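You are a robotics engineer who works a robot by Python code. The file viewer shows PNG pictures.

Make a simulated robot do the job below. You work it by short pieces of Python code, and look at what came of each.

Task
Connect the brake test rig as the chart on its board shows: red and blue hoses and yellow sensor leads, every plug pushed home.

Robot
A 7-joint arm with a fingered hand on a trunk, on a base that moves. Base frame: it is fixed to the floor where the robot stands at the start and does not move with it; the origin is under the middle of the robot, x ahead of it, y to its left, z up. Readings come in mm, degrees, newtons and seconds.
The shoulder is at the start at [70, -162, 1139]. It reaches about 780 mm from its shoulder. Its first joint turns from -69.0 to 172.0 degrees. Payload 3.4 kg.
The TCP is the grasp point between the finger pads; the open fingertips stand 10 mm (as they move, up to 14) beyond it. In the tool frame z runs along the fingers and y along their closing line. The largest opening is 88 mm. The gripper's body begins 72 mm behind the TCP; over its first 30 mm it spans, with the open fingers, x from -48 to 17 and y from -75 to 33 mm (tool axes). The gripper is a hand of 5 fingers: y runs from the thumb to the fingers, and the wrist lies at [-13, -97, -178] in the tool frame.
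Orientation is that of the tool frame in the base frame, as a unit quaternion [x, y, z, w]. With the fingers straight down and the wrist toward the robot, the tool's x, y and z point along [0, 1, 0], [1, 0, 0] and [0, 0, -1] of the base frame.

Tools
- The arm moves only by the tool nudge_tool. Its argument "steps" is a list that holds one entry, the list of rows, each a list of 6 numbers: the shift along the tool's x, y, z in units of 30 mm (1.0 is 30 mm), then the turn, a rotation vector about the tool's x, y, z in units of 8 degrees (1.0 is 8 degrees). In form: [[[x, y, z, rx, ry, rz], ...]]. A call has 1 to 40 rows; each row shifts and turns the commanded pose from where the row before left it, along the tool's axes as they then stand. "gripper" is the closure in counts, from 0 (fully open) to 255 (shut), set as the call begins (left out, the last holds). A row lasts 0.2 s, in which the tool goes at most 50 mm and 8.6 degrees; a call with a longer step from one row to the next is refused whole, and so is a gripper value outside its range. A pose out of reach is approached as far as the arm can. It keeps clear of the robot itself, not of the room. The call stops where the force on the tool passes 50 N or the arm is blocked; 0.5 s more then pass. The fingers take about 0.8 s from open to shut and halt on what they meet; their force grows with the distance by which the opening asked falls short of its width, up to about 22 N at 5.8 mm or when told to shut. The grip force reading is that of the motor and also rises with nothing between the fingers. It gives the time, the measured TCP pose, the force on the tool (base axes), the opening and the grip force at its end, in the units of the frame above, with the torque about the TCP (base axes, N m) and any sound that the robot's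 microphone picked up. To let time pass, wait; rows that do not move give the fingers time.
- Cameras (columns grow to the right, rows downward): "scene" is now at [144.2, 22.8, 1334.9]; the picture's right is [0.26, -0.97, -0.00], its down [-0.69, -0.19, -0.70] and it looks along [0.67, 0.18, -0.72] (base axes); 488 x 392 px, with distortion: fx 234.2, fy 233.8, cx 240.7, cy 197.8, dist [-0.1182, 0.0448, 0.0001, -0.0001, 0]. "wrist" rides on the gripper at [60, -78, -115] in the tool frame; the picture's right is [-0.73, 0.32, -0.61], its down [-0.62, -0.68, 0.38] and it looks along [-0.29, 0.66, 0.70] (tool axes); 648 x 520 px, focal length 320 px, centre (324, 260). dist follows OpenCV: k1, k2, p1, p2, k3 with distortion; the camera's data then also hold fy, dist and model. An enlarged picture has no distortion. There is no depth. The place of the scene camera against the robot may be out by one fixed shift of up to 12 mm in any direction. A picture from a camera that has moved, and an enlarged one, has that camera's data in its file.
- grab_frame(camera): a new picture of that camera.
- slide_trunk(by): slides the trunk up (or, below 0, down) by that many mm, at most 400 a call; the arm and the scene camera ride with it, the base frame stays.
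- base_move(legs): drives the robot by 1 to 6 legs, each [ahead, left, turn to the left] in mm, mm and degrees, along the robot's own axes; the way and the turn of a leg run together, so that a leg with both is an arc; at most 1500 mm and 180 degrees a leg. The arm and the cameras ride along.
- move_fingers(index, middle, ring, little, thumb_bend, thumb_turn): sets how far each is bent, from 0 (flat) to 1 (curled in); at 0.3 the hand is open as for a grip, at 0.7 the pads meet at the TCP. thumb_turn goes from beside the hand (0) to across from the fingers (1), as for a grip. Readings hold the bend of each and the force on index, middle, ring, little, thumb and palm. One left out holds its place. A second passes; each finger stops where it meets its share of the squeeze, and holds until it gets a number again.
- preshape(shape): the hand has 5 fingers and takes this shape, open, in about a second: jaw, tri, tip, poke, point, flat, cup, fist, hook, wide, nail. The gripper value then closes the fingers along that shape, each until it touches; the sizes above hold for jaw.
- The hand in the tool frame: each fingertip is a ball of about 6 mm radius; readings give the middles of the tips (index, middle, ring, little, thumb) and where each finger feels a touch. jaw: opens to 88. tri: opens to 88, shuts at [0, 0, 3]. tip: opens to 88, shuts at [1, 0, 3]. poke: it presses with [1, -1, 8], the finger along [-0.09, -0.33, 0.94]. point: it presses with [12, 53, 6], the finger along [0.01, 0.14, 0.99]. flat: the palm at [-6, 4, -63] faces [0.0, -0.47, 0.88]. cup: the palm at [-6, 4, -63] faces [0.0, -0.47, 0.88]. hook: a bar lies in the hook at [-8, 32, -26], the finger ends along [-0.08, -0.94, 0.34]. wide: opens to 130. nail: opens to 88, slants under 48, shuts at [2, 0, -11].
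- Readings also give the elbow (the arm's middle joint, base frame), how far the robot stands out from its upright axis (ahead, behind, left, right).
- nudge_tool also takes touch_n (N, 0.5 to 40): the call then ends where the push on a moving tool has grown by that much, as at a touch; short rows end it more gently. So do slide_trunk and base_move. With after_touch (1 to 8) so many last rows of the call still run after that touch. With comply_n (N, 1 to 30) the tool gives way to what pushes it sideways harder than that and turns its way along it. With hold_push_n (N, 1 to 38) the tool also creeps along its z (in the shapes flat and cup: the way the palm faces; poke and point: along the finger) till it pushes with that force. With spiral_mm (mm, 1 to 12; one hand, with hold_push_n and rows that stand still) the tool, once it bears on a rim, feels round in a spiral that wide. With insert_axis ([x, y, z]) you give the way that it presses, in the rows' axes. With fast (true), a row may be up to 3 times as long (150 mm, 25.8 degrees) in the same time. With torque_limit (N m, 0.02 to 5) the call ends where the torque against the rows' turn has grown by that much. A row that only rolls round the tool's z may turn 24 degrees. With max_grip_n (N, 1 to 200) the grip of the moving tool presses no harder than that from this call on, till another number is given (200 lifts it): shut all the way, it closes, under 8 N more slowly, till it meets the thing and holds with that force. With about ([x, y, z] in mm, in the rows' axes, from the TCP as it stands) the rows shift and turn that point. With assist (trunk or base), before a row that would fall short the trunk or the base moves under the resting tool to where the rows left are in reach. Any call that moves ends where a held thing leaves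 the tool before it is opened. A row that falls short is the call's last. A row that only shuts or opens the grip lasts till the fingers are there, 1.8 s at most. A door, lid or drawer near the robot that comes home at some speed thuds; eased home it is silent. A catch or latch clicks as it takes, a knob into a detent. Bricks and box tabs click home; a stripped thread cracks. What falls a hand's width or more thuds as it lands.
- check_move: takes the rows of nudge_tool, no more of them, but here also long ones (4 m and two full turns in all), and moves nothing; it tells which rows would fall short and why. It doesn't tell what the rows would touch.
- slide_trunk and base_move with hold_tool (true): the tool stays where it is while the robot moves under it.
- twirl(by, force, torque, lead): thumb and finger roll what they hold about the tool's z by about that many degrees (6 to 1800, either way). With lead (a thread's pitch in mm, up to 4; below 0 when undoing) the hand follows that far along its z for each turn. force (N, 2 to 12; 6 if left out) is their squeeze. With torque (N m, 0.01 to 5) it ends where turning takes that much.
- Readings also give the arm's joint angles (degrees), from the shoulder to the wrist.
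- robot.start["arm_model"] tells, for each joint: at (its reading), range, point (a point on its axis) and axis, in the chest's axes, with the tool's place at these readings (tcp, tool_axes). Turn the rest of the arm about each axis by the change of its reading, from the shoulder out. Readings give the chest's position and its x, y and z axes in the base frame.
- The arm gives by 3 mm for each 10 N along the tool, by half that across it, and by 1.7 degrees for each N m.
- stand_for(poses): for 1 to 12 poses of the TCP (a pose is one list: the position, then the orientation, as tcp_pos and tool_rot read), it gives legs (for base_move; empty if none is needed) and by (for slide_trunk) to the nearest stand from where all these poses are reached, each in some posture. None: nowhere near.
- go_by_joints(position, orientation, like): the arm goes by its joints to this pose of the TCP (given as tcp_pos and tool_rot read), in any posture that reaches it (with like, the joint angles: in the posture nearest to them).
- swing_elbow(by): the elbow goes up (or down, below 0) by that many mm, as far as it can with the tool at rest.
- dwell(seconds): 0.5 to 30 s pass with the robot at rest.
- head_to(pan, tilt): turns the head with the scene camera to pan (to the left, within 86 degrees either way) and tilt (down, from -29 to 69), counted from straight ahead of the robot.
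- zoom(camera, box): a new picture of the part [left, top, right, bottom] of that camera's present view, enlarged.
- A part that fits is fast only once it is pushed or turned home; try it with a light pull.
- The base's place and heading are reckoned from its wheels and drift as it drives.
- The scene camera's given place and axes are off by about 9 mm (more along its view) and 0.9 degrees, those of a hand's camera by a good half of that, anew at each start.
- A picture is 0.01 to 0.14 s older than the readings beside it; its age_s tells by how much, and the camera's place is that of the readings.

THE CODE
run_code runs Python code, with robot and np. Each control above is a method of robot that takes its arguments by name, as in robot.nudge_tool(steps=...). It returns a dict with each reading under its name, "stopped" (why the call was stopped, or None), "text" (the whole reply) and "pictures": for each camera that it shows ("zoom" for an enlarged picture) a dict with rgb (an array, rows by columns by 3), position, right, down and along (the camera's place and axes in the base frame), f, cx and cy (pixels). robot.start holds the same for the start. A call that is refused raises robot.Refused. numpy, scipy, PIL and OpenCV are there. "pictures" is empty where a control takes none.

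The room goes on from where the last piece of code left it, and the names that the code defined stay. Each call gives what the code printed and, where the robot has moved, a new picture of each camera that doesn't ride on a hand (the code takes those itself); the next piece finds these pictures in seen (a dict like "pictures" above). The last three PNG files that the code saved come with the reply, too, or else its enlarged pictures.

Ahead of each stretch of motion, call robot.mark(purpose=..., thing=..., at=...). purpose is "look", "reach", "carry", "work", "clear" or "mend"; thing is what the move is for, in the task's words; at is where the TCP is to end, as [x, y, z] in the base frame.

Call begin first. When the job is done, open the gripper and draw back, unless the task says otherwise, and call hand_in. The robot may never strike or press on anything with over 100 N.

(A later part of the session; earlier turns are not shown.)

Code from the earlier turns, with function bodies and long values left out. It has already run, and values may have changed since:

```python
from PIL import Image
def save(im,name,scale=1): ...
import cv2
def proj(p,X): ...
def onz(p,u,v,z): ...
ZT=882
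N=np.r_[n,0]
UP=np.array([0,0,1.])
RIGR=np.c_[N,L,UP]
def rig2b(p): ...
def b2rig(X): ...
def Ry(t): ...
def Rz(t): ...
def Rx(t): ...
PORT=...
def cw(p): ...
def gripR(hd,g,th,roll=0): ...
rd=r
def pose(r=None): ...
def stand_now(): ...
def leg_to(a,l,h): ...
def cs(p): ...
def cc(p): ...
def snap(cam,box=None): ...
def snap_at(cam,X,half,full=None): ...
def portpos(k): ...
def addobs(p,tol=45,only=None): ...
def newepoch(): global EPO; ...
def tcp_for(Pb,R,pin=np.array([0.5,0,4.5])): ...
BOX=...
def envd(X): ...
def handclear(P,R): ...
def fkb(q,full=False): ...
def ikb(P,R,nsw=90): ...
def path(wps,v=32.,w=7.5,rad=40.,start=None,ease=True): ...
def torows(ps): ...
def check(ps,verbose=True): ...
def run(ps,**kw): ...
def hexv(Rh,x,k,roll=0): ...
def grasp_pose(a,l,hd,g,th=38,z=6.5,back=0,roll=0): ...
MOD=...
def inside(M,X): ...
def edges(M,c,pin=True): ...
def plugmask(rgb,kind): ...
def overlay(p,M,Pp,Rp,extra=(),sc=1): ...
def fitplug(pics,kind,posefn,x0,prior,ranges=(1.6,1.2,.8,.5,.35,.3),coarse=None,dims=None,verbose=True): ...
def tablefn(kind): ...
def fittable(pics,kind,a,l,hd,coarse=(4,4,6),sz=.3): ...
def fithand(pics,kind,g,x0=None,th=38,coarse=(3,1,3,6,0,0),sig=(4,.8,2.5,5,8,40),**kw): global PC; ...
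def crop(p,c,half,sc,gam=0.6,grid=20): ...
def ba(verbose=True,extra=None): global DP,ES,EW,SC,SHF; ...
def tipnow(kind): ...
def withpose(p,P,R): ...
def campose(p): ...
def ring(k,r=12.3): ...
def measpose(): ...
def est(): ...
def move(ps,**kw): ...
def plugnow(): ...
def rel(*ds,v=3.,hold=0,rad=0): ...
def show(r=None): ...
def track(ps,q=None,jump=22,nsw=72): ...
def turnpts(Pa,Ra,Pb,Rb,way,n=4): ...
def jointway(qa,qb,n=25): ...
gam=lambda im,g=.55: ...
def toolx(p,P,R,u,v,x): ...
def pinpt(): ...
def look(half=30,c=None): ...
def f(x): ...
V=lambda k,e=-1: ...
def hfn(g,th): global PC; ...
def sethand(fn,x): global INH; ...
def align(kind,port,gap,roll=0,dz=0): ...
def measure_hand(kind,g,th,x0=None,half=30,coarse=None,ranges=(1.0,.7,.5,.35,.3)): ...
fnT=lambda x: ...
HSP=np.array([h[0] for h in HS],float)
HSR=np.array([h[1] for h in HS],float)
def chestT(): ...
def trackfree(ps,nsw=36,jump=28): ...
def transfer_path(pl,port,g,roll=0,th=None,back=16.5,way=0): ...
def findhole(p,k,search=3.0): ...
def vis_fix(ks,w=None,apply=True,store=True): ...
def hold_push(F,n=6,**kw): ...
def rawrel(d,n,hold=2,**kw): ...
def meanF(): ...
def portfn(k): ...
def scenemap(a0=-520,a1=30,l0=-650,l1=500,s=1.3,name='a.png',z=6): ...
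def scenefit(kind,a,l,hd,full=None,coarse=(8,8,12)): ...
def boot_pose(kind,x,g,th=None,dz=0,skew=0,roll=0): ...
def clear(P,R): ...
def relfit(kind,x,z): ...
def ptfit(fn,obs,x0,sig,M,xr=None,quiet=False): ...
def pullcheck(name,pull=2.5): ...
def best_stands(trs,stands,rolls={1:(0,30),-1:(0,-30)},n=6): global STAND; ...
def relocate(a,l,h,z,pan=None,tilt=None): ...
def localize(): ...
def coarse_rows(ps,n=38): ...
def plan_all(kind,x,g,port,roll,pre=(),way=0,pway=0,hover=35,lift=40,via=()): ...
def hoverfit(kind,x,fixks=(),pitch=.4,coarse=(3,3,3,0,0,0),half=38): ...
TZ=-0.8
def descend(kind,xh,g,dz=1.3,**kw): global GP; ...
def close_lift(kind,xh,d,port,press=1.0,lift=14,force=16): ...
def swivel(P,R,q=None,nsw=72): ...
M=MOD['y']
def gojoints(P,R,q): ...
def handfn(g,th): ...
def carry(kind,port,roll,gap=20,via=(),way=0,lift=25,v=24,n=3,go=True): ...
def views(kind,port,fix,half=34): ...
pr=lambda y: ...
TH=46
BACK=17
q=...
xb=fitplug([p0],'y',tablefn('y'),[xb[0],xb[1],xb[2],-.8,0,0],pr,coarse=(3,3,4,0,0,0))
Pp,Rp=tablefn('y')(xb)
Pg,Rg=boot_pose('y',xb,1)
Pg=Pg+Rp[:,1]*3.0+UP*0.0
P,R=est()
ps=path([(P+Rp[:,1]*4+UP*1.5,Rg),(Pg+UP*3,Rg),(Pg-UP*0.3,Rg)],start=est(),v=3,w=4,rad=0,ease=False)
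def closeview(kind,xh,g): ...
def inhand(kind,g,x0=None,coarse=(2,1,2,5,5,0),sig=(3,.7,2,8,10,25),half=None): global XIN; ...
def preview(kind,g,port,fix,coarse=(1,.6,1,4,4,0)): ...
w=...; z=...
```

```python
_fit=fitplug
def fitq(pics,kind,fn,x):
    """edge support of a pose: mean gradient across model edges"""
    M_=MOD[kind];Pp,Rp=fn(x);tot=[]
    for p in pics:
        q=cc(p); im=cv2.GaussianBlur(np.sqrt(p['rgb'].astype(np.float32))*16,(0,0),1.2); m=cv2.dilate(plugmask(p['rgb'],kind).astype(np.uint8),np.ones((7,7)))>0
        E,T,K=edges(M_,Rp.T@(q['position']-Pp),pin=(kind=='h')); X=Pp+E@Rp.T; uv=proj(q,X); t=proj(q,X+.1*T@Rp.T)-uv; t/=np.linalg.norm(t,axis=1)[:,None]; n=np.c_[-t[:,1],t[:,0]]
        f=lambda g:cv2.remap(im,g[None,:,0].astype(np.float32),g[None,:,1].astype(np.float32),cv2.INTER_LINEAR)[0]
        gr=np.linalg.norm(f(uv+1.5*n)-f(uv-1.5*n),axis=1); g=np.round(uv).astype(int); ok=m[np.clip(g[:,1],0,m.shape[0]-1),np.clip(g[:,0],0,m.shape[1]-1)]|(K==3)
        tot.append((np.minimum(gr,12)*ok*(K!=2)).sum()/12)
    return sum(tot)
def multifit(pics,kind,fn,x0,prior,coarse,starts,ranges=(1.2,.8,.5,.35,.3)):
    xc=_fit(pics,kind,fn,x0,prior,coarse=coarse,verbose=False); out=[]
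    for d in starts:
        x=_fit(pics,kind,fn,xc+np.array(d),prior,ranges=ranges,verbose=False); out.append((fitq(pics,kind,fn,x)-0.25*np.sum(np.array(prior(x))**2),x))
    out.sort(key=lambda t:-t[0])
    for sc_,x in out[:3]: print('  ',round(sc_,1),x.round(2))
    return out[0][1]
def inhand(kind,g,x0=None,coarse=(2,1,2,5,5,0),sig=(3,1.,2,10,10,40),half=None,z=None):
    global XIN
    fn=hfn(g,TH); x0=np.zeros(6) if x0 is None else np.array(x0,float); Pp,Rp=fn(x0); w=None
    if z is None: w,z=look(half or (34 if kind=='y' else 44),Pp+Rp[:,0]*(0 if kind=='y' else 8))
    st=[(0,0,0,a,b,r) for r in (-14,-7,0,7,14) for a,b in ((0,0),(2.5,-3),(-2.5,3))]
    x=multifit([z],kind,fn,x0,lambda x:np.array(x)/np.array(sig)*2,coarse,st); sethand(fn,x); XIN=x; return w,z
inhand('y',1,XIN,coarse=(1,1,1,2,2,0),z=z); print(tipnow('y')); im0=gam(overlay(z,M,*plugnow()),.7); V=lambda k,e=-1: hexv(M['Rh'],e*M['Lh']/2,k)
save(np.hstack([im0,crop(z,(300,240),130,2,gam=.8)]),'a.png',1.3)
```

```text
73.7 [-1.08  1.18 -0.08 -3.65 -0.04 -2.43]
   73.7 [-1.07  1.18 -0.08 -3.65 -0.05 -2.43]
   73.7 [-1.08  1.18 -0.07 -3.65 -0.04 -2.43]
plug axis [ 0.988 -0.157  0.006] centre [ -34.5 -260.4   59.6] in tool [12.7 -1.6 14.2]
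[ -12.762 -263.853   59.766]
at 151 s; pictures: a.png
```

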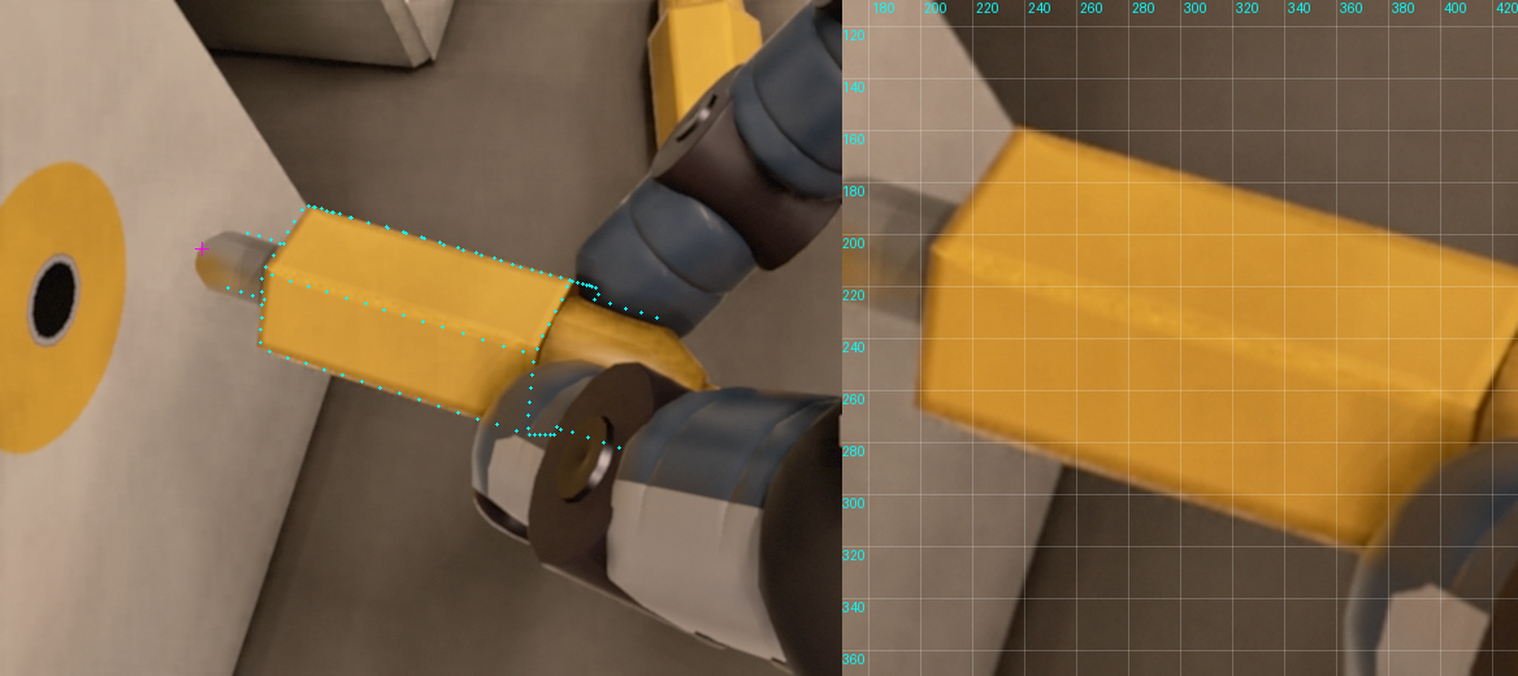

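```python
MOD['y']['pl']=10.4
def approach(kind,g,port,fix,gap=4):
    Pt,Rt=align(kind,port,gap); ps=path([(Pt,Rt)],v=6,w=4,start=est(),ease=False)
    if check(ps): move(ps,touch_n=4)
    print(rd['fingertips'][0],rd['fingertips'][4]); return preview(kind,g,port,fix)
w,z=approach('y',1,'CS',['DH','DS'])
```

```text
3 rows; hand clearance 42.0 | every row is in reach
meas-plan [-0.3 -0.7  0.7] 0.27 t 152.5 tcp(rig) [ -45.7 -262.1   58.3] F(rig) [ 0.3  0.5 -0.3] w 6.4 gf 6.2 ff [5.5, 0.0, 0.1, 0.0, 5.9, 0.0] q [62, 73, -124, 76, 14, -45, -151]
   > touch: [[0.7, 4.0, 4.0], -, -, -, [-0.1, -5.8, 3.0]]
[0.6, 7.3, 3.2] [1.1, -11.2, 2.3]
  hole CS off(l,z) [-0.01 -0.68] r 3.26 45
  hole DH off(l,z) [-0.3  -0.36] r 3.66 44
  hole DS off(l,z) [-0.25 -0.27] r 3.18 39
  fix [ 0.27 -0.16  0.02]
   72.3 [ 0.01 -0.34 -2.03 -0.25 -1.31  2.44]
   72.3 [ 0.   -0.33 -2.03 -0.26 -1.31  2.44]
   72.3 [ 0.01 -0.34 -2.03 -0.26 -1.31  2.44]
plug axis [0.998 0.053 0.031] centre [ -25.7 -258.5   56.2] in tool [11.5 -1.5 16.1]
tip [  -3.38 -257.32   56.87] port [   0.   -258.31   58.04]
at 152 s; pictures: scene, a.png
```

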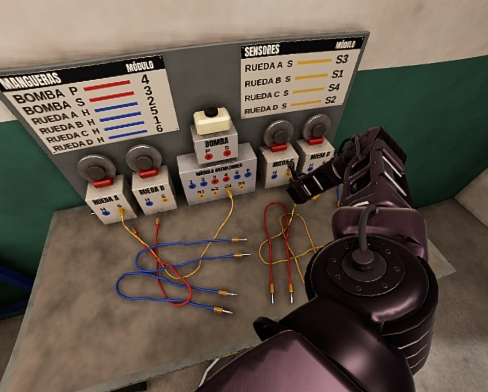

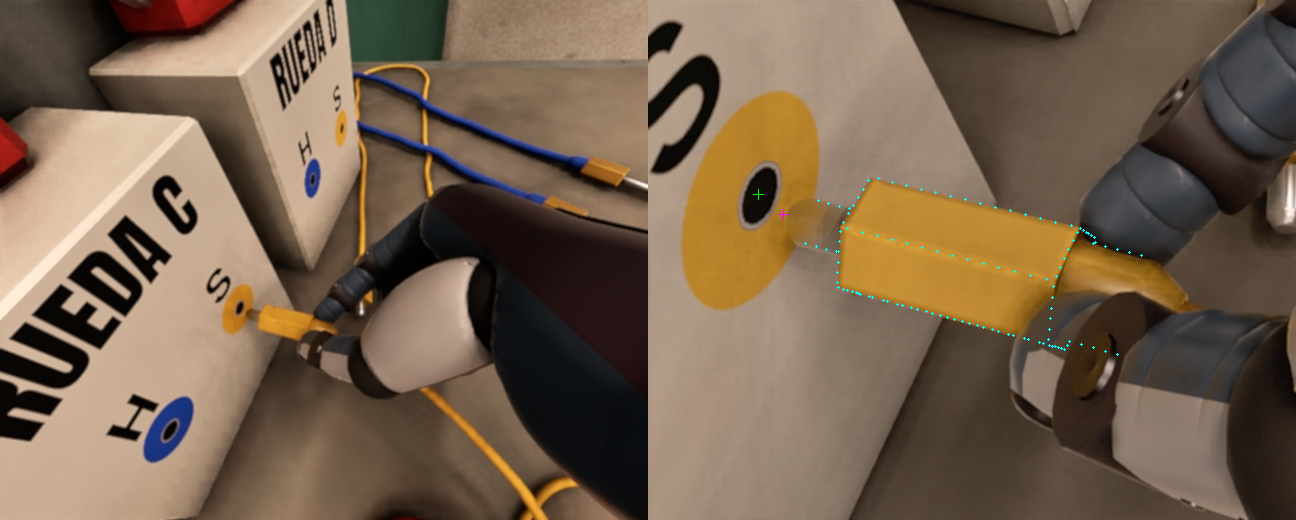

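```python
def enter(kind,g,port,fix,depth=6,v=1.2,touch=3):
    robot.mark(purpose='work',thing='push the plug into '+port,at=(est()[0]+N*(MOD[kind]['pl']-tipnow(kind)[0])).tolist())
    t=tipnow(kind); e=b2rig(portpos(port))-t
    move(rel((max(e[0]-2,.4),e[1],e[2]),(e[0]+depth,e[1],e[2]),v=v),touch_n=touch); print(rd['fingertips'][0],rd['fingertips'][4])
    w=withpose(snap('wrist'),*est()); vis_fix(list(fix),w,store=False)
    w,z=inhand(kind,g,XIN,coarse=(1,.6,1,3,3,0)); print('tip',tipnow(kind).round(2),'port',b2rig(portpos(port)).round(2))
    zz=withpose(snap_at('wrist',portpos(port)-N*6,18,w),*est())
    save(np.hstack([gam(overlay(z,MOD[kind],*plugnow(),extra=[portpos(port)]),.7),gam(zz['rgb'],.8)]),'a.png')
enter('y',1,'CS',['DH','DS'])
```

```text
STOPPED: stopped in row 9: the force on the tool changed by as much as was asked; the commanded pose now lies on the row's line, as far along as the tool got
meas-plan [-2.5 -0.2 -0.2] 0.11 t 154.9 tcp(rig) [ -38.4 -263.5   60.3] F(rig) [-1.5  0.6  0.7] w 5.3 gf 11.3 ff [9.8, 0.1, 0.0, 0.1, 10.0, 0.0] q [62, 72, -123, 74, 15, -44, -152]
   > touch: [[0.4, 3.5, 4.2], -, -, -, [-0.2, -4.9, 2.9]]
[0.5, 5.7, 3.1] [0.7, -9.6, 2.3]
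  hole DH off(l,z) [1.86 0.88] r 3.62 43
  hole DS off(l,z) [2.5  0.87] r 3.15 39
  fix [-0.78 -0.52  0.43]
   75.7 [ 1.38 -0.25 -1.94 -2.91  5.11 -5.39]
   75.6 [ 1.38 -0.28 -1.98 -2.84  4.99 -5.39]
   75.6 [ 1.38 -0.27 -1.98 -2.86  5.02 -5.39]
plug axis [ 0.996  0.026 -0.088] centre [ -18.6 -260.5   55.5] in tool [10.8 -0.8 18.3]
tip [   3.75 -259.9    53.56] port [   0.   -258.31   58.04]
at 155 s; pictures: scene, a.png
```

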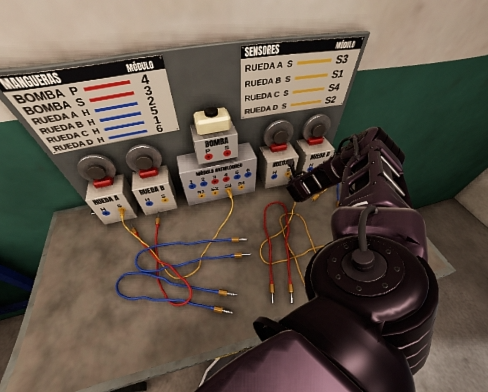

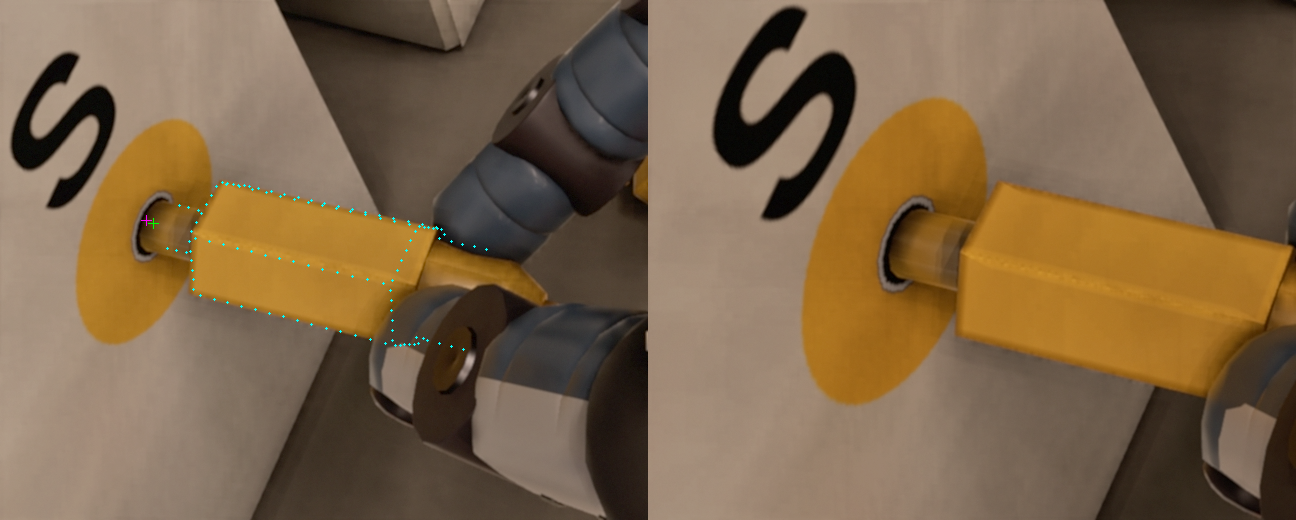

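```python
def press_home(kind,F=17,n=12,tries=3):
    for i in range(tries):
        r=hold_push(F,n=n if i==0 else 5,gripper=255,max_grip_n=18)
        if 'heard' in r['text'] or r.get('stopped'): break
    return 'heard' in r['text']
def pullcheck(name,pull=2.5,k=1.35):
    robot.mark(purpose='work',thing='light pull on the plug in '+name,at=(est()[0]-N*2).tolist())
    F=-(np.array(rd['ft_force'])@N); d=(F+pull)/k
    rawrel((-d,0,0),4); F2=meanF()[0]; k2=(F2+F)/d; print('   k',round(k2,2))
    if F2<1.2 and rd['finger forces'][0]>2: rawrel((-(pull-F2)/max(k2,.8),0,0),2)
    return meanF()[0]
ok=press_home('y')
if ok: print('pull',pullcheck('CS'))
w,z=look(30,portpos('CS')-N*14); save(np.hstack([w['rgb'],gam(z['rgb'],.8)]),'a.png')
```

```text
STOPPED: stopped in row 12: the held thing left the tool; the commanded pose is now the measured one
meas-plan [21.3  0.8 -2.4] 0.04 t 157.8 tcp(rig) [ -18.  -262.5   57.8] F(rig) [ 0.5 -0.2 -0.4] w 0.0 gf 6.3 ff [0.1, 0.1, 0.0, 0.0, 0.1, 0.0] q [62, 69, -123, 68, 18, -41, -154]
   mean F(rig) [-6.6 -0.8 -0. ]
at 158 s; pictures: scene, a.png
```

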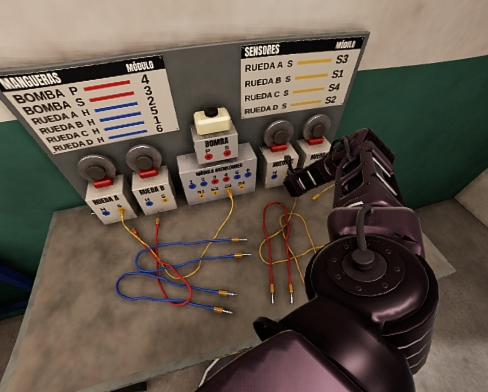

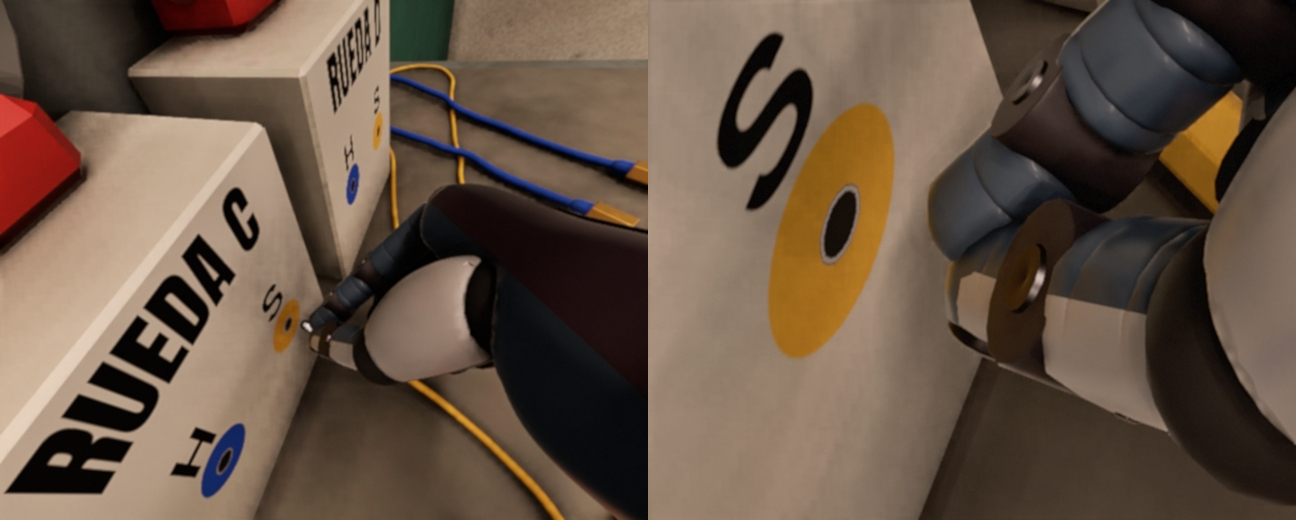

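```python
robot.mark(purpose='mend',thing='yellow plug that dropped at RUEDA C S',at=(est()[0]+RIGR@np.array([-55,0,15.])).tolist())
move(rel((-55,0,15),v=20),gripper=186)
w=withpose(snap('wrist'),*est()); vis_fix(['CS','CH','DH','DS'],w); w=withpose(w,*est()); save(w['rgb'],'a.png',1.5)
```

```text
meas-plan [-3.6 -0.9  0.9] 0.18 t 159.5 tcp(rig) [ -76.1 -263.8   74. ] F(rig) [-0.4  0.  -1. ] w 22.9 gf 0.1 ff [0.1, 0.0, 0.0, 0.0, 0.0, 0.0] q [63, 79, -123, 87, 10, -51, -151]
  hole CS off(l,z) [ 0.07 -1.17] r 3.26 43
  hole CH off(l,z) [ 0.41 -1.04] r 3.72 45
  hole DH off(l,z) [-0.38 -1.44] r 3.68 42
  hole DS off(l,z) [-0.65 -1.65] r 3.21 40
  fix [ 0.48 -0.3   0.71]
at 160 s; pictures: scene, a.png
```

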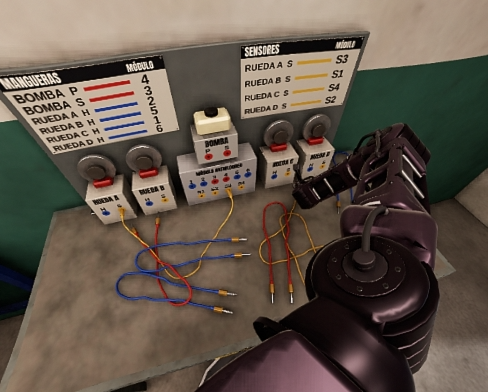

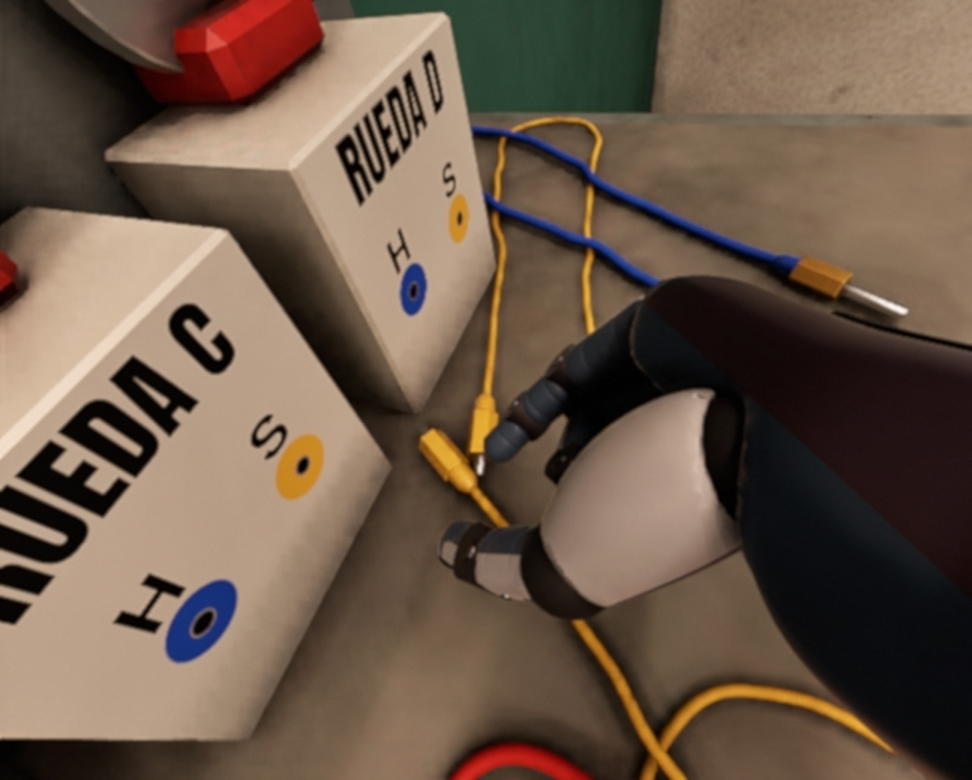

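```python
import inspect
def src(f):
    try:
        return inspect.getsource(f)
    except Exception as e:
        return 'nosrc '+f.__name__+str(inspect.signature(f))
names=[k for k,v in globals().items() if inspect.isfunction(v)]
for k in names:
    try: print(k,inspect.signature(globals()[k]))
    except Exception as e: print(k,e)
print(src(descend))
```

```text
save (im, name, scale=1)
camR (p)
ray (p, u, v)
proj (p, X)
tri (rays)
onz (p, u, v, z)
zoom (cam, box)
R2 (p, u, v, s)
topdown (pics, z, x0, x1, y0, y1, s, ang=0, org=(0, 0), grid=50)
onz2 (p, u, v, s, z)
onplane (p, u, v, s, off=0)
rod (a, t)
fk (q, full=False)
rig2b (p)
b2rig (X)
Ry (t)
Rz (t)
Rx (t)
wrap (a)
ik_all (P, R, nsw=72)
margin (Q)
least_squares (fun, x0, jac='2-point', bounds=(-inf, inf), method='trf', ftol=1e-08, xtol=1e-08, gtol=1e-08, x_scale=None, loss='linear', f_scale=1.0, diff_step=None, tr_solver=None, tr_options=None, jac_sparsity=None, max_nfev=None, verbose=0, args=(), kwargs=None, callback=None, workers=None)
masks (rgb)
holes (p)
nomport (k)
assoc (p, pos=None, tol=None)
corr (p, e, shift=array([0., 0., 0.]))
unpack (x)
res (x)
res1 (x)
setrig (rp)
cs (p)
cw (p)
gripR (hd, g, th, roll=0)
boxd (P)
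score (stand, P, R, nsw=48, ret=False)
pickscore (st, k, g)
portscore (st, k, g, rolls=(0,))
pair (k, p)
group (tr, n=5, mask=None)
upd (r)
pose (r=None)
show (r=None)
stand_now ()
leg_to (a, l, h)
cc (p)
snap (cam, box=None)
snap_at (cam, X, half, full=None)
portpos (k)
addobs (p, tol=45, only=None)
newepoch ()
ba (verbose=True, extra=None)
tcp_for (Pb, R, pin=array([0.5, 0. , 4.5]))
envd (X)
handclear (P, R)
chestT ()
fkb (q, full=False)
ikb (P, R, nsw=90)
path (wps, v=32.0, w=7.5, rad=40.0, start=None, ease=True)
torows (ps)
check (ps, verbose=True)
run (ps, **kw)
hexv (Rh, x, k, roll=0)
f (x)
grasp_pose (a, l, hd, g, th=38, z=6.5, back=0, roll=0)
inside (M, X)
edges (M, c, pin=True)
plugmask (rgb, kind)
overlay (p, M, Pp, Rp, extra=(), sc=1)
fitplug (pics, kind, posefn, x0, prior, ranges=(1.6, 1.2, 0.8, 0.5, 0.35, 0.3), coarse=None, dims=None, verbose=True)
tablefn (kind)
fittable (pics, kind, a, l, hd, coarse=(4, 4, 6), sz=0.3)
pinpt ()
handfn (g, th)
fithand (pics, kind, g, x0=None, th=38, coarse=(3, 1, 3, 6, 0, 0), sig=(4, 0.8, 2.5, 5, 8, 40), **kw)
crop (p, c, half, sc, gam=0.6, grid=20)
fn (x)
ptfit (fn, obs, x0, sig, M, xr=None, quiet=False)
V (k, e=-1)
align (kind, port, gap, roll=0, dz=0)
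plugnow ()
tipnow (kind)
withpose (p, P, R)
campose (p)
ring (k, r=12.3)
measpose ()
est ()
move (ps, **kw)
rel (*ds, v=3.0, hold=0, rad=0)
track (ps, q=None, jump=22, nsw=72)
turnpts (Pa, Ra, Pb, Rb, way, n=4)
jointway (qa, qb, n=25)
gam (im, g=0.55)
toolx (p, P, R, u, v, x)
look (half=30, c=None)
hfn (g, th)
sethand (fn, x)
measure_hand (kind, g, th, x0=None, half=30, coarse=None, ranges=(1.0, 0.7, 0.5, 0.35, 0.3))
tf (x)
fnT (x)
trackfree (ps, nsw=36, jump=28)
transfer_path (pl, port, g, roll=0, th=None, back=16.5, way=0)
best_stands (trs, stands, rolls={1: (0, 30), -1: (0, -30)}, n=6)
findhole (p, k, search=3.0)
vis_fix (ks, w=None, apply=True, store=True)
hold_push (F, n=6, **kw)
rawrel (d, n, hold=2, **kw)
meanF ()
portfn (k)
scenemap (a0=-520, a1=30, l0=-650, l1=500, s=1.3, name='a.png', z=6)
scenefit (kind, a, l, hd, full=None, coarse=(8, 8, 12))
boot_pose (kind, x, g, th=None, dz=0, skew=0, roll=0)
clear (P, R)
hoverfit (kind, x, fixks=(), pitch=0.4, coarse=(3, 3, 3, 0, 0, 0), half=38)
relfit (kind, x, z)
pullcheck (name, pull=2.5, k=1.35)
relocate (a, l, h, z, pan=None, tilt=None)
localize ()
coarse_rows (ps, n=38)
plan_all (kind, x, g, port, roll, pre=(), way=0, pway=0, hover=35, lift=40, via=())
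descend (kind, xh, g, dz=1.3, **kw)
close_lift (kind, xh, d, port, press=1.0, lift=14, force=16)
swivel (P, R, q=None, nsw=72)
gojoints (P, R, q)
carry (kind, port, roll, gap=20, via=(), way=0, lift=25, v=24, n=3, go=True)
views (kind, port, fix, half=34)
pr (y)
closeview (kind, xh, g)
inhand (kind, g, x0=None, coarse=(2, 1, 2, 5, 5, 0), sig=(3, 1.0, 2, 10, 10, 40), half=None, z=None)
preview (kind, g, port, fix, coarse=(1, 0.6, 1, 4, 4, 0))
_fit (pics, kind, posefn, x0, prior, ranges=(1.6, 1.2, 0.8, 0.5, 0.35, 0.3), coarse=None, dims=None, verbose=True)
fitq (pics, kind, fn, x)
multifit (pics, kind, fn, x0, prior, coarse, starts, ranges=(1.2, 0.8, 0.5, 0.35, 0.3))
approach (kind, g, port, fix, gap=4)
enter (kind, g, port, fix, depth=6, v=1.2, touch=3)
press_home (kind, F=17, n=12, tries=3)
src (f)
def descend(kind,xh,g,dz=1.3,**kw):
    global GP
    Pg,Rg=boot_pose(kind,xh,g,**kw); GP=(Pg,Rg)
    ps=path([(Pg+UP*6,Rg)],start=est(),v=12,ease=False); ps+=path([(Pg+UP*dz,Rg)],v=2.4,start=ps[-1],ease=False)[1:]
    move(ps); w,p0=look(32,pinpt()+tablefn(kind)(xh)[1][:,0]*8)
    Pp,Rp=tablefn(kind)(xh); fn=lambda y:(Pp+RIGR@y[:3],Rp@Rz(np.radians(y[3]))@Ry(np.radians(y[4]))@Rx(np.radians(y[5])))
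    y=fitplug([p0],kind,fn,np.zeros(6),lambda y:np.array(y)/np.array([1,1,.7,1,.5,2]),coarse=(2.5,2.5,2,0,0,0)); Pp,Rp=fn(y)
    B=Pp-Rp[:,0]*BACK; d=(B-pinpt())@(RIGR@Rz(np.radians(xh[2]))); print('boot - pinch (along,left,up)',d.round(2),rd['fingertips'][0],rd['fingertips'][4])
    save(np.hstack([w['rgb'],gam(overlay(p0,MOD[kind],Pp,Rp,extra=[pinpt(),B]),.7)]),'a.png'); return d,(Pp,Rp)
at 160 s; pictures: none, as the robot has not moved
```

```python
show()
w=withpose(snap('wrist'),*est()); save(gam(w['rgb'],.7),'w.png',1.6) if False else Image.fromarray(gam(w['rgb'],.7)).resize((972,780),Image.LANCZOS).save('w.png')
full=scenemap(-520,30,-560,100,1.6,'a.png')
save(full['rgb'],'z.png')
```

```text
t 159.5 tcp(rig) [ -76.1 -263.8   74. ] F(rig) [-0.4  0.  -1. ] w 22.9 gf 0.1 ff [0.1, 0.0, 0.0, 0.0, 0.0, 0.0] q [63, 79, -123, 87, 10, -51, -151]
at 160 s; pictures: w.png, a.png, z.png
```

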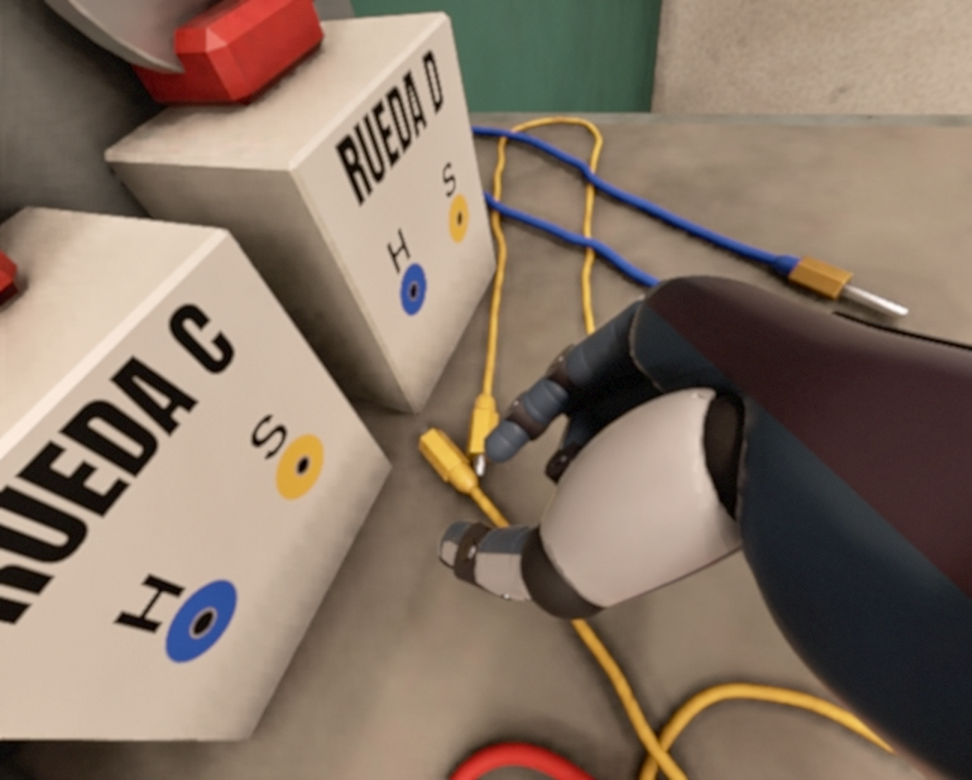

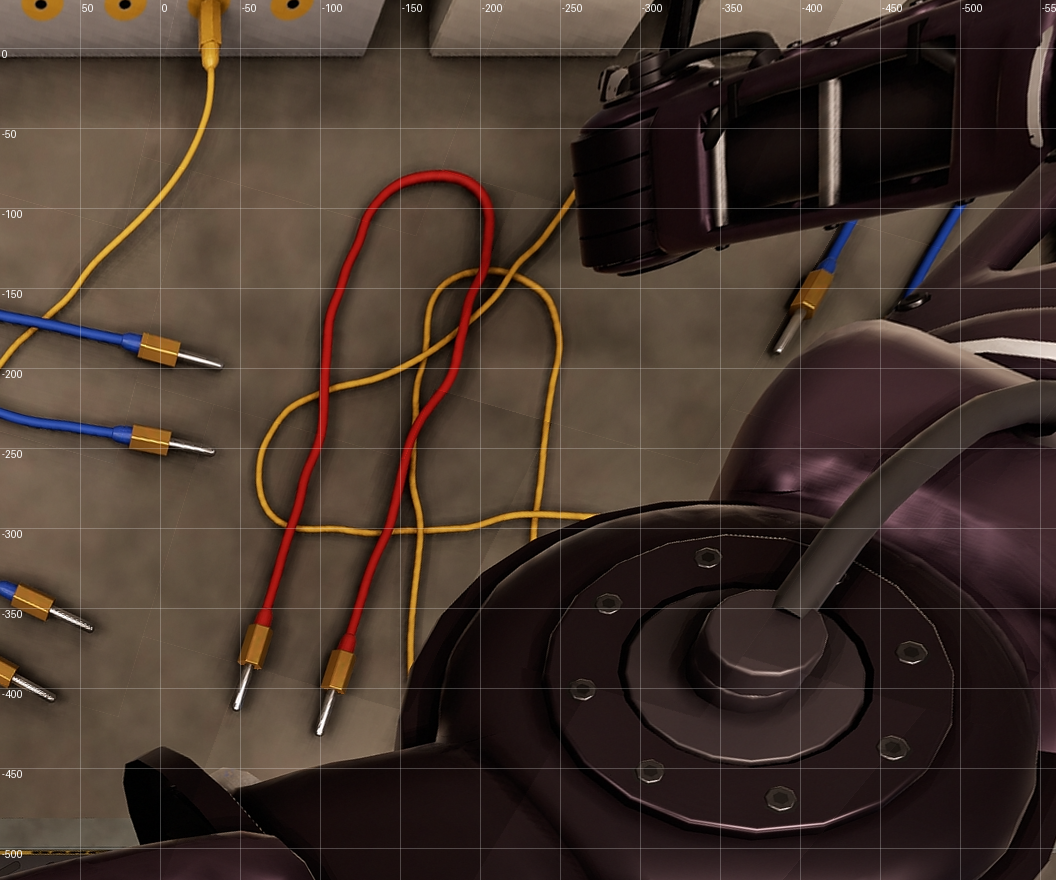

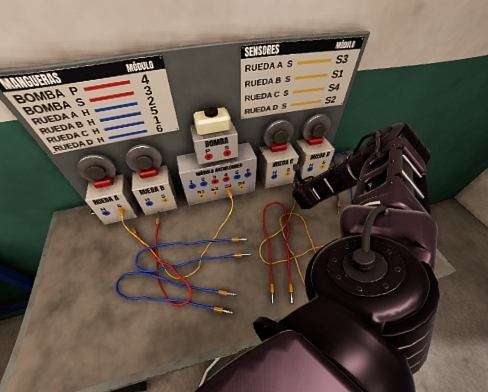

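```python
w=withpose(snap('wrist'),*est()); vis_fix(['CS','CH','DH','DS'],w); w=withpose(w,*est())
q=cw(w)
for nm,uv in dict(y3f=(433/1.5,440/1.5),y3b=(465/1.5,480/1.5),y4b=(485/1.5,398/1.5),y4p=(480/1.5,470/1.5)).items():
    print(nm,b2rig(onz(q,*uv,ZT+5.2)).round(1))
z=withpose(snap_at('wrist',rig2b([-25,-300,5]),45,w),*est())
save(gam(z['rgb'],.7),'a.png',2)
print(BOX)
```

```text
Traceback (most recent call last):
  File "code126", line 1, in <module>
    w=withpose(snap('wrist'),*est()); vis_fix(['CS','CH','DH','DS'],w); w=withpose(w,*est())
                                      ~~~~~~~^^^^^^^^^^^^^^^^^^^^^^^^^
  File "code65", line 22, in vis_fix
    uv=proj(cw(w),portpos(k))[0]
                  ~~~~~~~^^^
  File "code21", line 17, in portpos
    def portpos(k): return rig2b(np.r_[0,(np.array(PORT[k])+DP[names.index(k)])*(1+SC)])
                                                               ~~~~~~~~~~~^^^
ValueError: 'CS' is not in list
at 160 s; pictures: none, as the robot has not moved
```

```python
import linecache,re
names=list(PORT)
w=withpose(snap('wrist'),*est()); vis_fix(['CS','CH','DH','DS'],w); w=withpose(w,*est())
q=cw(w)
for nm,uv in dict(y3f=(433/1.5,440/1.5),y3b=(465/1.5,480/1.5),y4b=(485/1.5,398/1.5),y4p=(480/1.5,470/1.5)).items():
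    print(nm,b2rig(onz(q,*uv,ZT+5.2)).round(1))
z=withpose(snap_at('wrist',rig2b([-25,-300,5]),45,w),*est())
save(gam(z['rgb'],.7),'a.png',2)
print(BOX)
```

```text
hole CS off(l,z) [-0.05  0.14] r 3.24 45
  hole CH off(l,z) [0.03 0.28] r 3.71 46
  hole DH off(l,z) [-0.13 -0.11] r 3.66 44
  hole DS off(l,z) [-0.11 -0.3 ] r 3.19 40
  fix [-0.02  0.01  0.02]
y3f [ -16.9 -305.8    5.2]
y3b [ -40.7 -290.6    5.2]
y4b [ -33.1 -336.     5.2]
y4p [ -45.6 -297.3    5.2]
[((0, -129, 0), (100, 129, 167)), ((0, -66, 188), (100, 66, 278)), ((15, -55, 278), (100, 55, 340)), ((0, 171, 0), (100, 438, 136)), ((0, -438, 0), (100, -171, 136)), ((25, 171, 136), (100, 438, 260)), ((25, -438, 136), (100, -171, 260)), ((95, -480, 0), (130, 480, 530)), ((-500, -650, -60), (140, 650, 0))]
at 160 s; pictures: a.png
```

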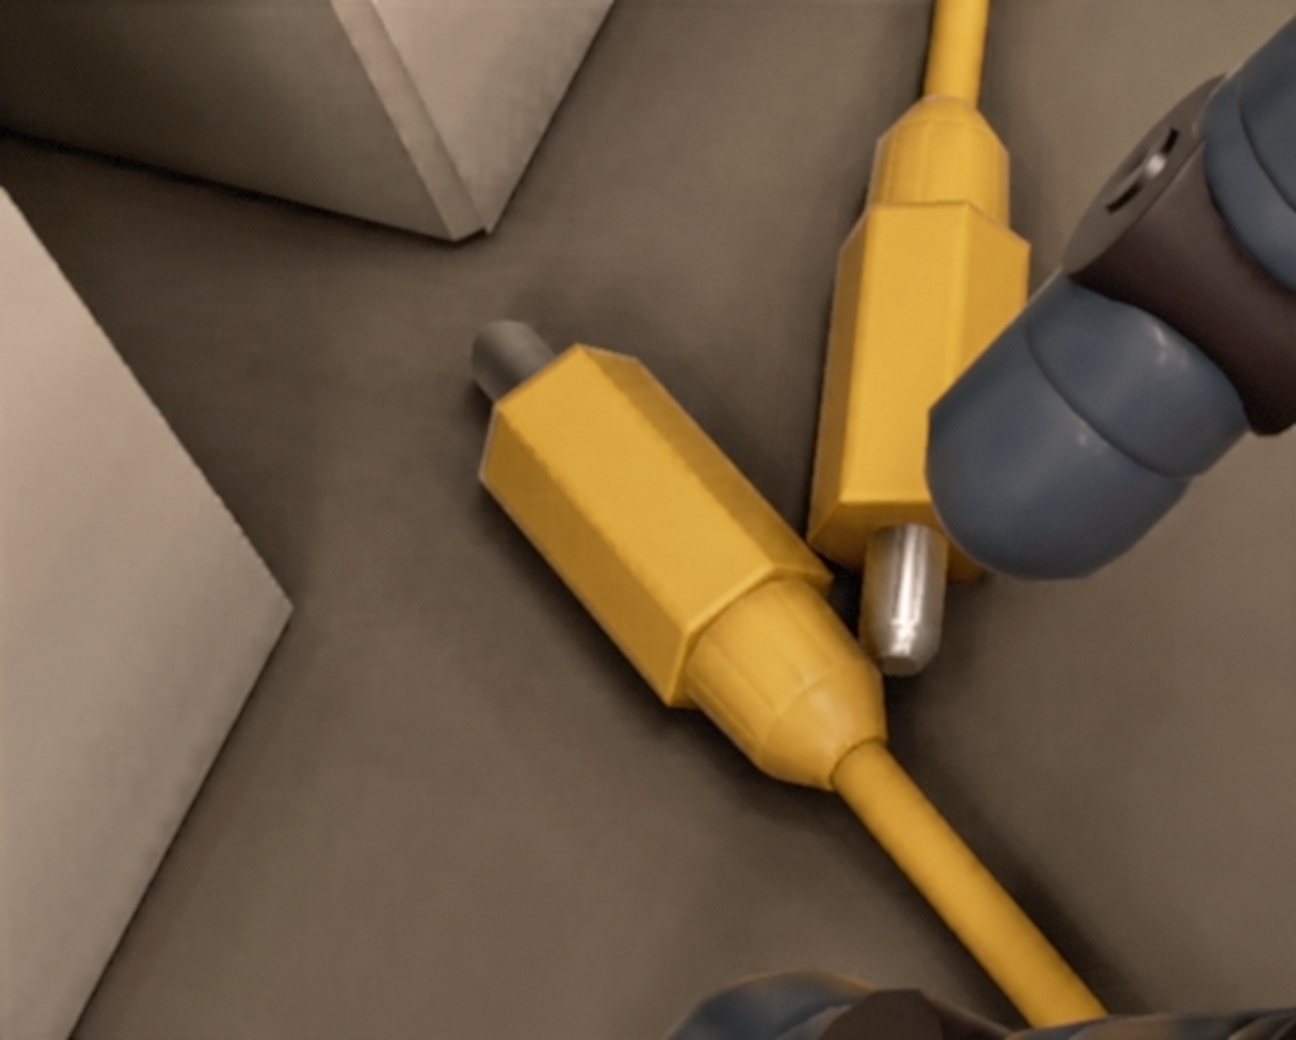

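```python
x3=multifit([z],'y',tablefn('y'),np.array([-27,-299,-33,TZ,0,0.]),pr,(3,3,6,0,0,0),[(0,0,0,0,0,0),(0,0,2,0,0,0),(0,0,-2,0,0,0)])
x4=multifit([z],'y',tablefn('y'),np.array([-39,-318,107,TZ,0,0.]),pr,(3,3,6,0,0,0),[(0,0,0,0,0,0),(0,0,2,0,0,0),(0,0,-2,0,0,0)])
zz=dict(z); zz['rgb']=overlay(z,M,*tablefn('y')(x3)); save(gam(overlay(zz,M,*tablefn('y')(x4)),.7),'a.png',1)
print(rd['fingertips'], rd['bend'])
print(HSP,HSR)
```

```text
56.6 [ -27.56 -297.76  -31.01    3.39   -0.46    1.63]
   56.4 [ -27.57 -297.76  -31.      3.4    -0.49    1.63]
   56.4 [ -27.57 -297.76  -31.      3.4    -0.48    1.63]
   71.8 [ -39.89 -314.66  106.57   -0.49   -0.44    0.46]
   71.8 [ -39.89 -314.65  106.58   -0.48   -0.44    0.46]
   71.8 [ -39.89 -314.66  106.57   -0.48   -0.44    0.46]
[[0.4, 18.3, 4.3], [-6.6, -2.7, -40.2], [-20.8, -5.5, -46.7], [-31.3, -7.4, -51.3], [0.1, -18.1, 2.1]] [0.58, 0.93, 0.95, 0.96, 0.59, 1.0]
[[ -13.     -97.    -178.   ]
 [ -13.     -64.    -134.   ]
 [ -14.     -20.     -88.   ]
 [ -14.      15.     -68.   ]
 [ -36.       0.     -72.   ]
 [   5.     -25.     -58.   ]
 [   2.     -17.     -14.   ]
 [   3.     -25.     -43.   ]
 [   6.      26.     -65.   ]
 [   2.      18.      -8.   ]
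 [   4.      27.     -27.   ]
 [  -7.      29.     -25.   ]
 [  -7.       2.     -26.5  ]
 [ -21.      26.     -30.   ]
 [ -21.       0.     -32.5  ]
 [ -34.      20.     -39.   ]
 [ -32.      -1.     -40.   ]
 [  83.239  -92.333 -121.878]
 [  78.596  -81.819 -110.746]
 [  73.268 -103.236 -115.739]
 [  68.625  -92.723 -104.607]
 [  58.548  -81.376 -142.524]
 [  53.905  -70.863 -131.393]
 [  48.576  -92.28  -136.385]
 [  43.933  -81.767 -125.254]] [42.  36.  30.  22.  14.  17.   7.5  9.   9.   6.5  7.   7.   7.   7.   7.   6.5  6.5  5.   5.   5.   5.   5.   5.   5.   5. ]
at 160 s; pictures: a.png
```

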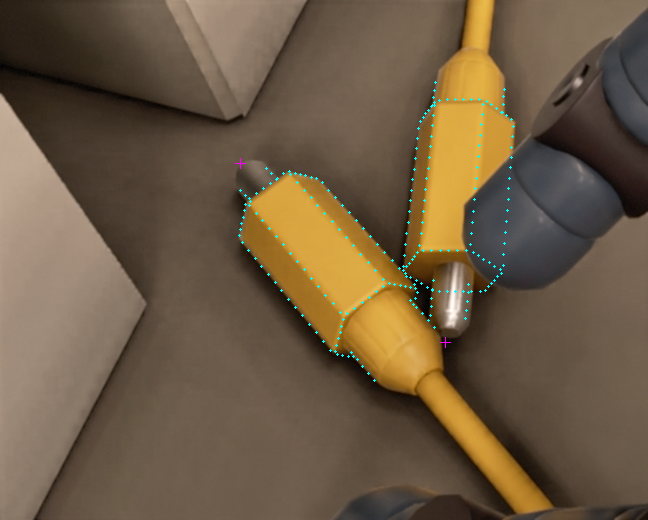

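```python
pr0=lambda y:np.array([(y[3]-TZ-12*np.abs(np.sin(np.radians(y[5]))))/.03,y[4]/3,y[5]/.5])
x3=multifit([z],'y',tablefn('y'),np.array([-26,-299,-31,TZ,0,0.]),pr0,(2,2,3,0,0,0),[(0,0,0,0,0,0),(0,0,2,0,0,0),(0,0,-2,0,0,0)])
save(gam(overlay(z,M,*tablefn('y')(x3),sc=2),.7),'a.png',1)
TH=47
Rd=RIGR@gripR(-31,1,TH,10); IT=np.array(rd['fingertips'][0])
Pp,Rp=tablefn('y')(x4); top=Pp-Rp[:,0]*3; top[2]=ZT+TZ+18
Pd=top-Rd@IT
ps=path([(Pd+UP*25-N*5,Rd),(Pd+UP*4,Rd)],start=est(),v=16)
ext=ps+[(Pd,Rd),(Pd+RIGR@np.array([-26,-14,0]),Rd),boot_pose('y',x3,1,dz=15),boot_pose('y',x3,1)]
check(ext); print(clear(Pd,Rd),clear(*boot_pose('y',x3,1)))
b,qs=track(ext); print(b,qs[[0,-4,-1]].round())
print(b2rig(Pd+Rd@np.array(rd['fingertips'][4])))
```

```text
98.8 [ -25.48 -299.65  -30.84   -0.74   -1.63   -0.27]
   98.8 [ -25.48 -299.65  -30.85   -0.74   -1.62   -0.27]
   98.8 [ -25.48 -299.65  -30.84   -0.74   -1.65   -0.27]
12 rows; hand clearance 2.0 | every row is in reach
[72 63 45 34 31 41 25 39 57 20 32 23 28 16 23 15 20 47 37 37 27 66 60 57 52] [70 53 27 21 16 33 10 29 46  7 21 12 13  5  7  2  4 22 19 15 15 52 52 47 49]
6.060052304177246 [[  64.   77. -125.   85.   14.  -52. -150.]
 [  57.   51. -128.   40.   61.  -49. -158.]
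 [  52.   40. -140.   24.   77.  -52. -166.]]
[ -22.238 -286.06    24.782]
at 160 s; pictures: scene, a.png
```

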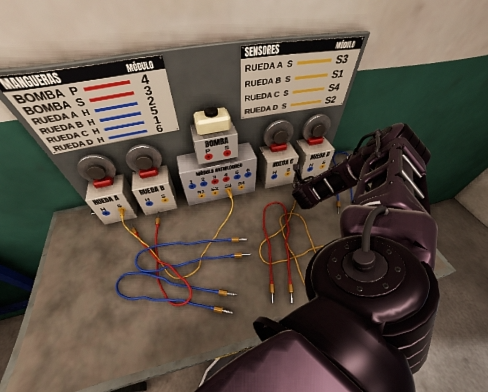

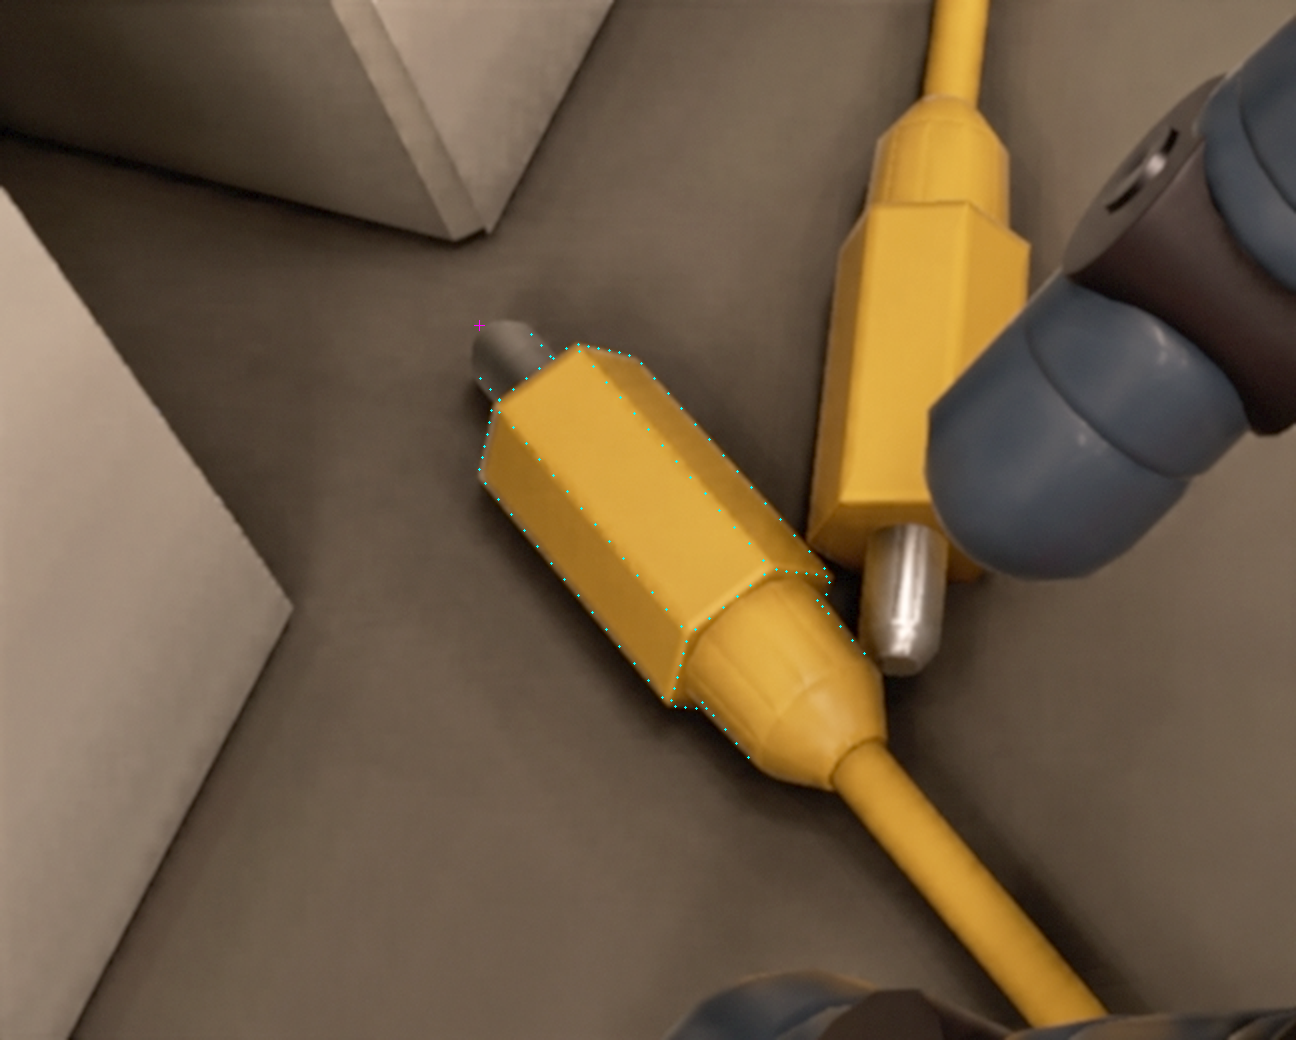

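```python
import time
t0=time.time()
trs=[((-25.5,-299.6,-31),'CS',(1,)),((-295,-373,-91),'S4',(1,))]
s0=stand_now(); print(np.round(s0), rd['trunk travel left (down, up)'])
o=best_stands(trs,[(s0[0],s0[1],s0[2],z_) for z_ in (340,380,420,480)],n=4); print(time.time()-t0)
o=best_stands(trs,[(-680,l_,h_,z_) for l_ in (0,-75,-150) for h_ in (0,15,30) for z_ in (400,480)],n=8); print(time.time()-t0)
```

```text
[-681.   76.   30.  480.] [-848.0, 92.0]
(np.float64(-680.6983823067834), np.float64(76.46630130236197), np.float64(29.596558747859387), 420) 6 [(23, (1, 0, 0), [40, 12, 76, 53, -91, -44, 132]), (6, (1, 30, 0), [55, 15, 119, 72, 53, 56, -20])]
(np.float64(-680.6983823067834), np.float64(76.46630130236197), np.float64(29.596558747859387), 380) 6 [(23, (1, 0, 0), [66, 11, 116, 64, 32, 20, -37]), (6, (1, 30, 0), [56, 12, 111, 81, -118, -59, 150])]
(np.float64(-680.6983823067834), np.float64(76.46630130236197), np.float64(29.596558747859387), 340) 5 [(25, (1, 30, 0), [62, 6, 99, 72, -108, -28, 113]), (5, (1, 30, 0), [61, 11, 109, 88, -120, -58, 144])]
(np.float64(-680.6983823067834), np.float64(76.46630130236197), np.float64(29.596558747859387), 480) -50 [(-50, (1, 0, 0), None)]
0.2471177577972412
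(-680, 0, 30, 400) 6 [(17, (1, 0, 0), [68, 3, 120, 65, 16, 25, -18]), (6, (1, 30, 0), [64, 4, 121, 86, 49, 54, -17])]
(-680, 0, 30, 480) 5 [(23, (1, 0, 0), [40, 10, 75, 35, 71, 49, -21]), (5, (1, 0, 0), [52, 8, 122, 66, 50, 59, -5])]
(-680, -150, 15, 400) 2 [(2, (1, 0, 0), [49, -16, 49, 37, -106, -71, 159])]
(-680, -75, 30, 480) 2 [(15, (1, 0, 0), [43, 3, 76, 35, 64, 54, -16]), (2, (1, 0, 0), [57, -2, 125, 70, 47, 61, 2])]
(-680, -75, 30, 400) -2 [(15, (1, 30, 0), [71, -4, 123, 64, 7, 32, -8]), (-2, (1, 0, 0), [69, -6, 124, 90, 45, 56, -8])]
(-680, -150, 30, 400) -5 [(6, (1, 30, 0), [42, -10, 57, 59, -98, -67, 147]), (-5, (1, 0, 0), [78, -10, 136, 90, 31, 56, 9])]
(-680, 0, 15, 400) -6 [(13, (1, 0, 0), [42, -4, 47, 52, -89, -60, 141]), (-6, (1, 0, 0), [55, -14, 97, 80, -119, -70, 162])]
(-680, -75, 15, 400) -7 [(8, (1, 30, 0), [41, -9, 38, 48, -88, -69, 148]), (-7, (1, 30, 0), [83, 38, -145, 82, 107, -86, -111])]
0.8423807621002197
at 160 s; pictures: none, as the robot has not moved
```

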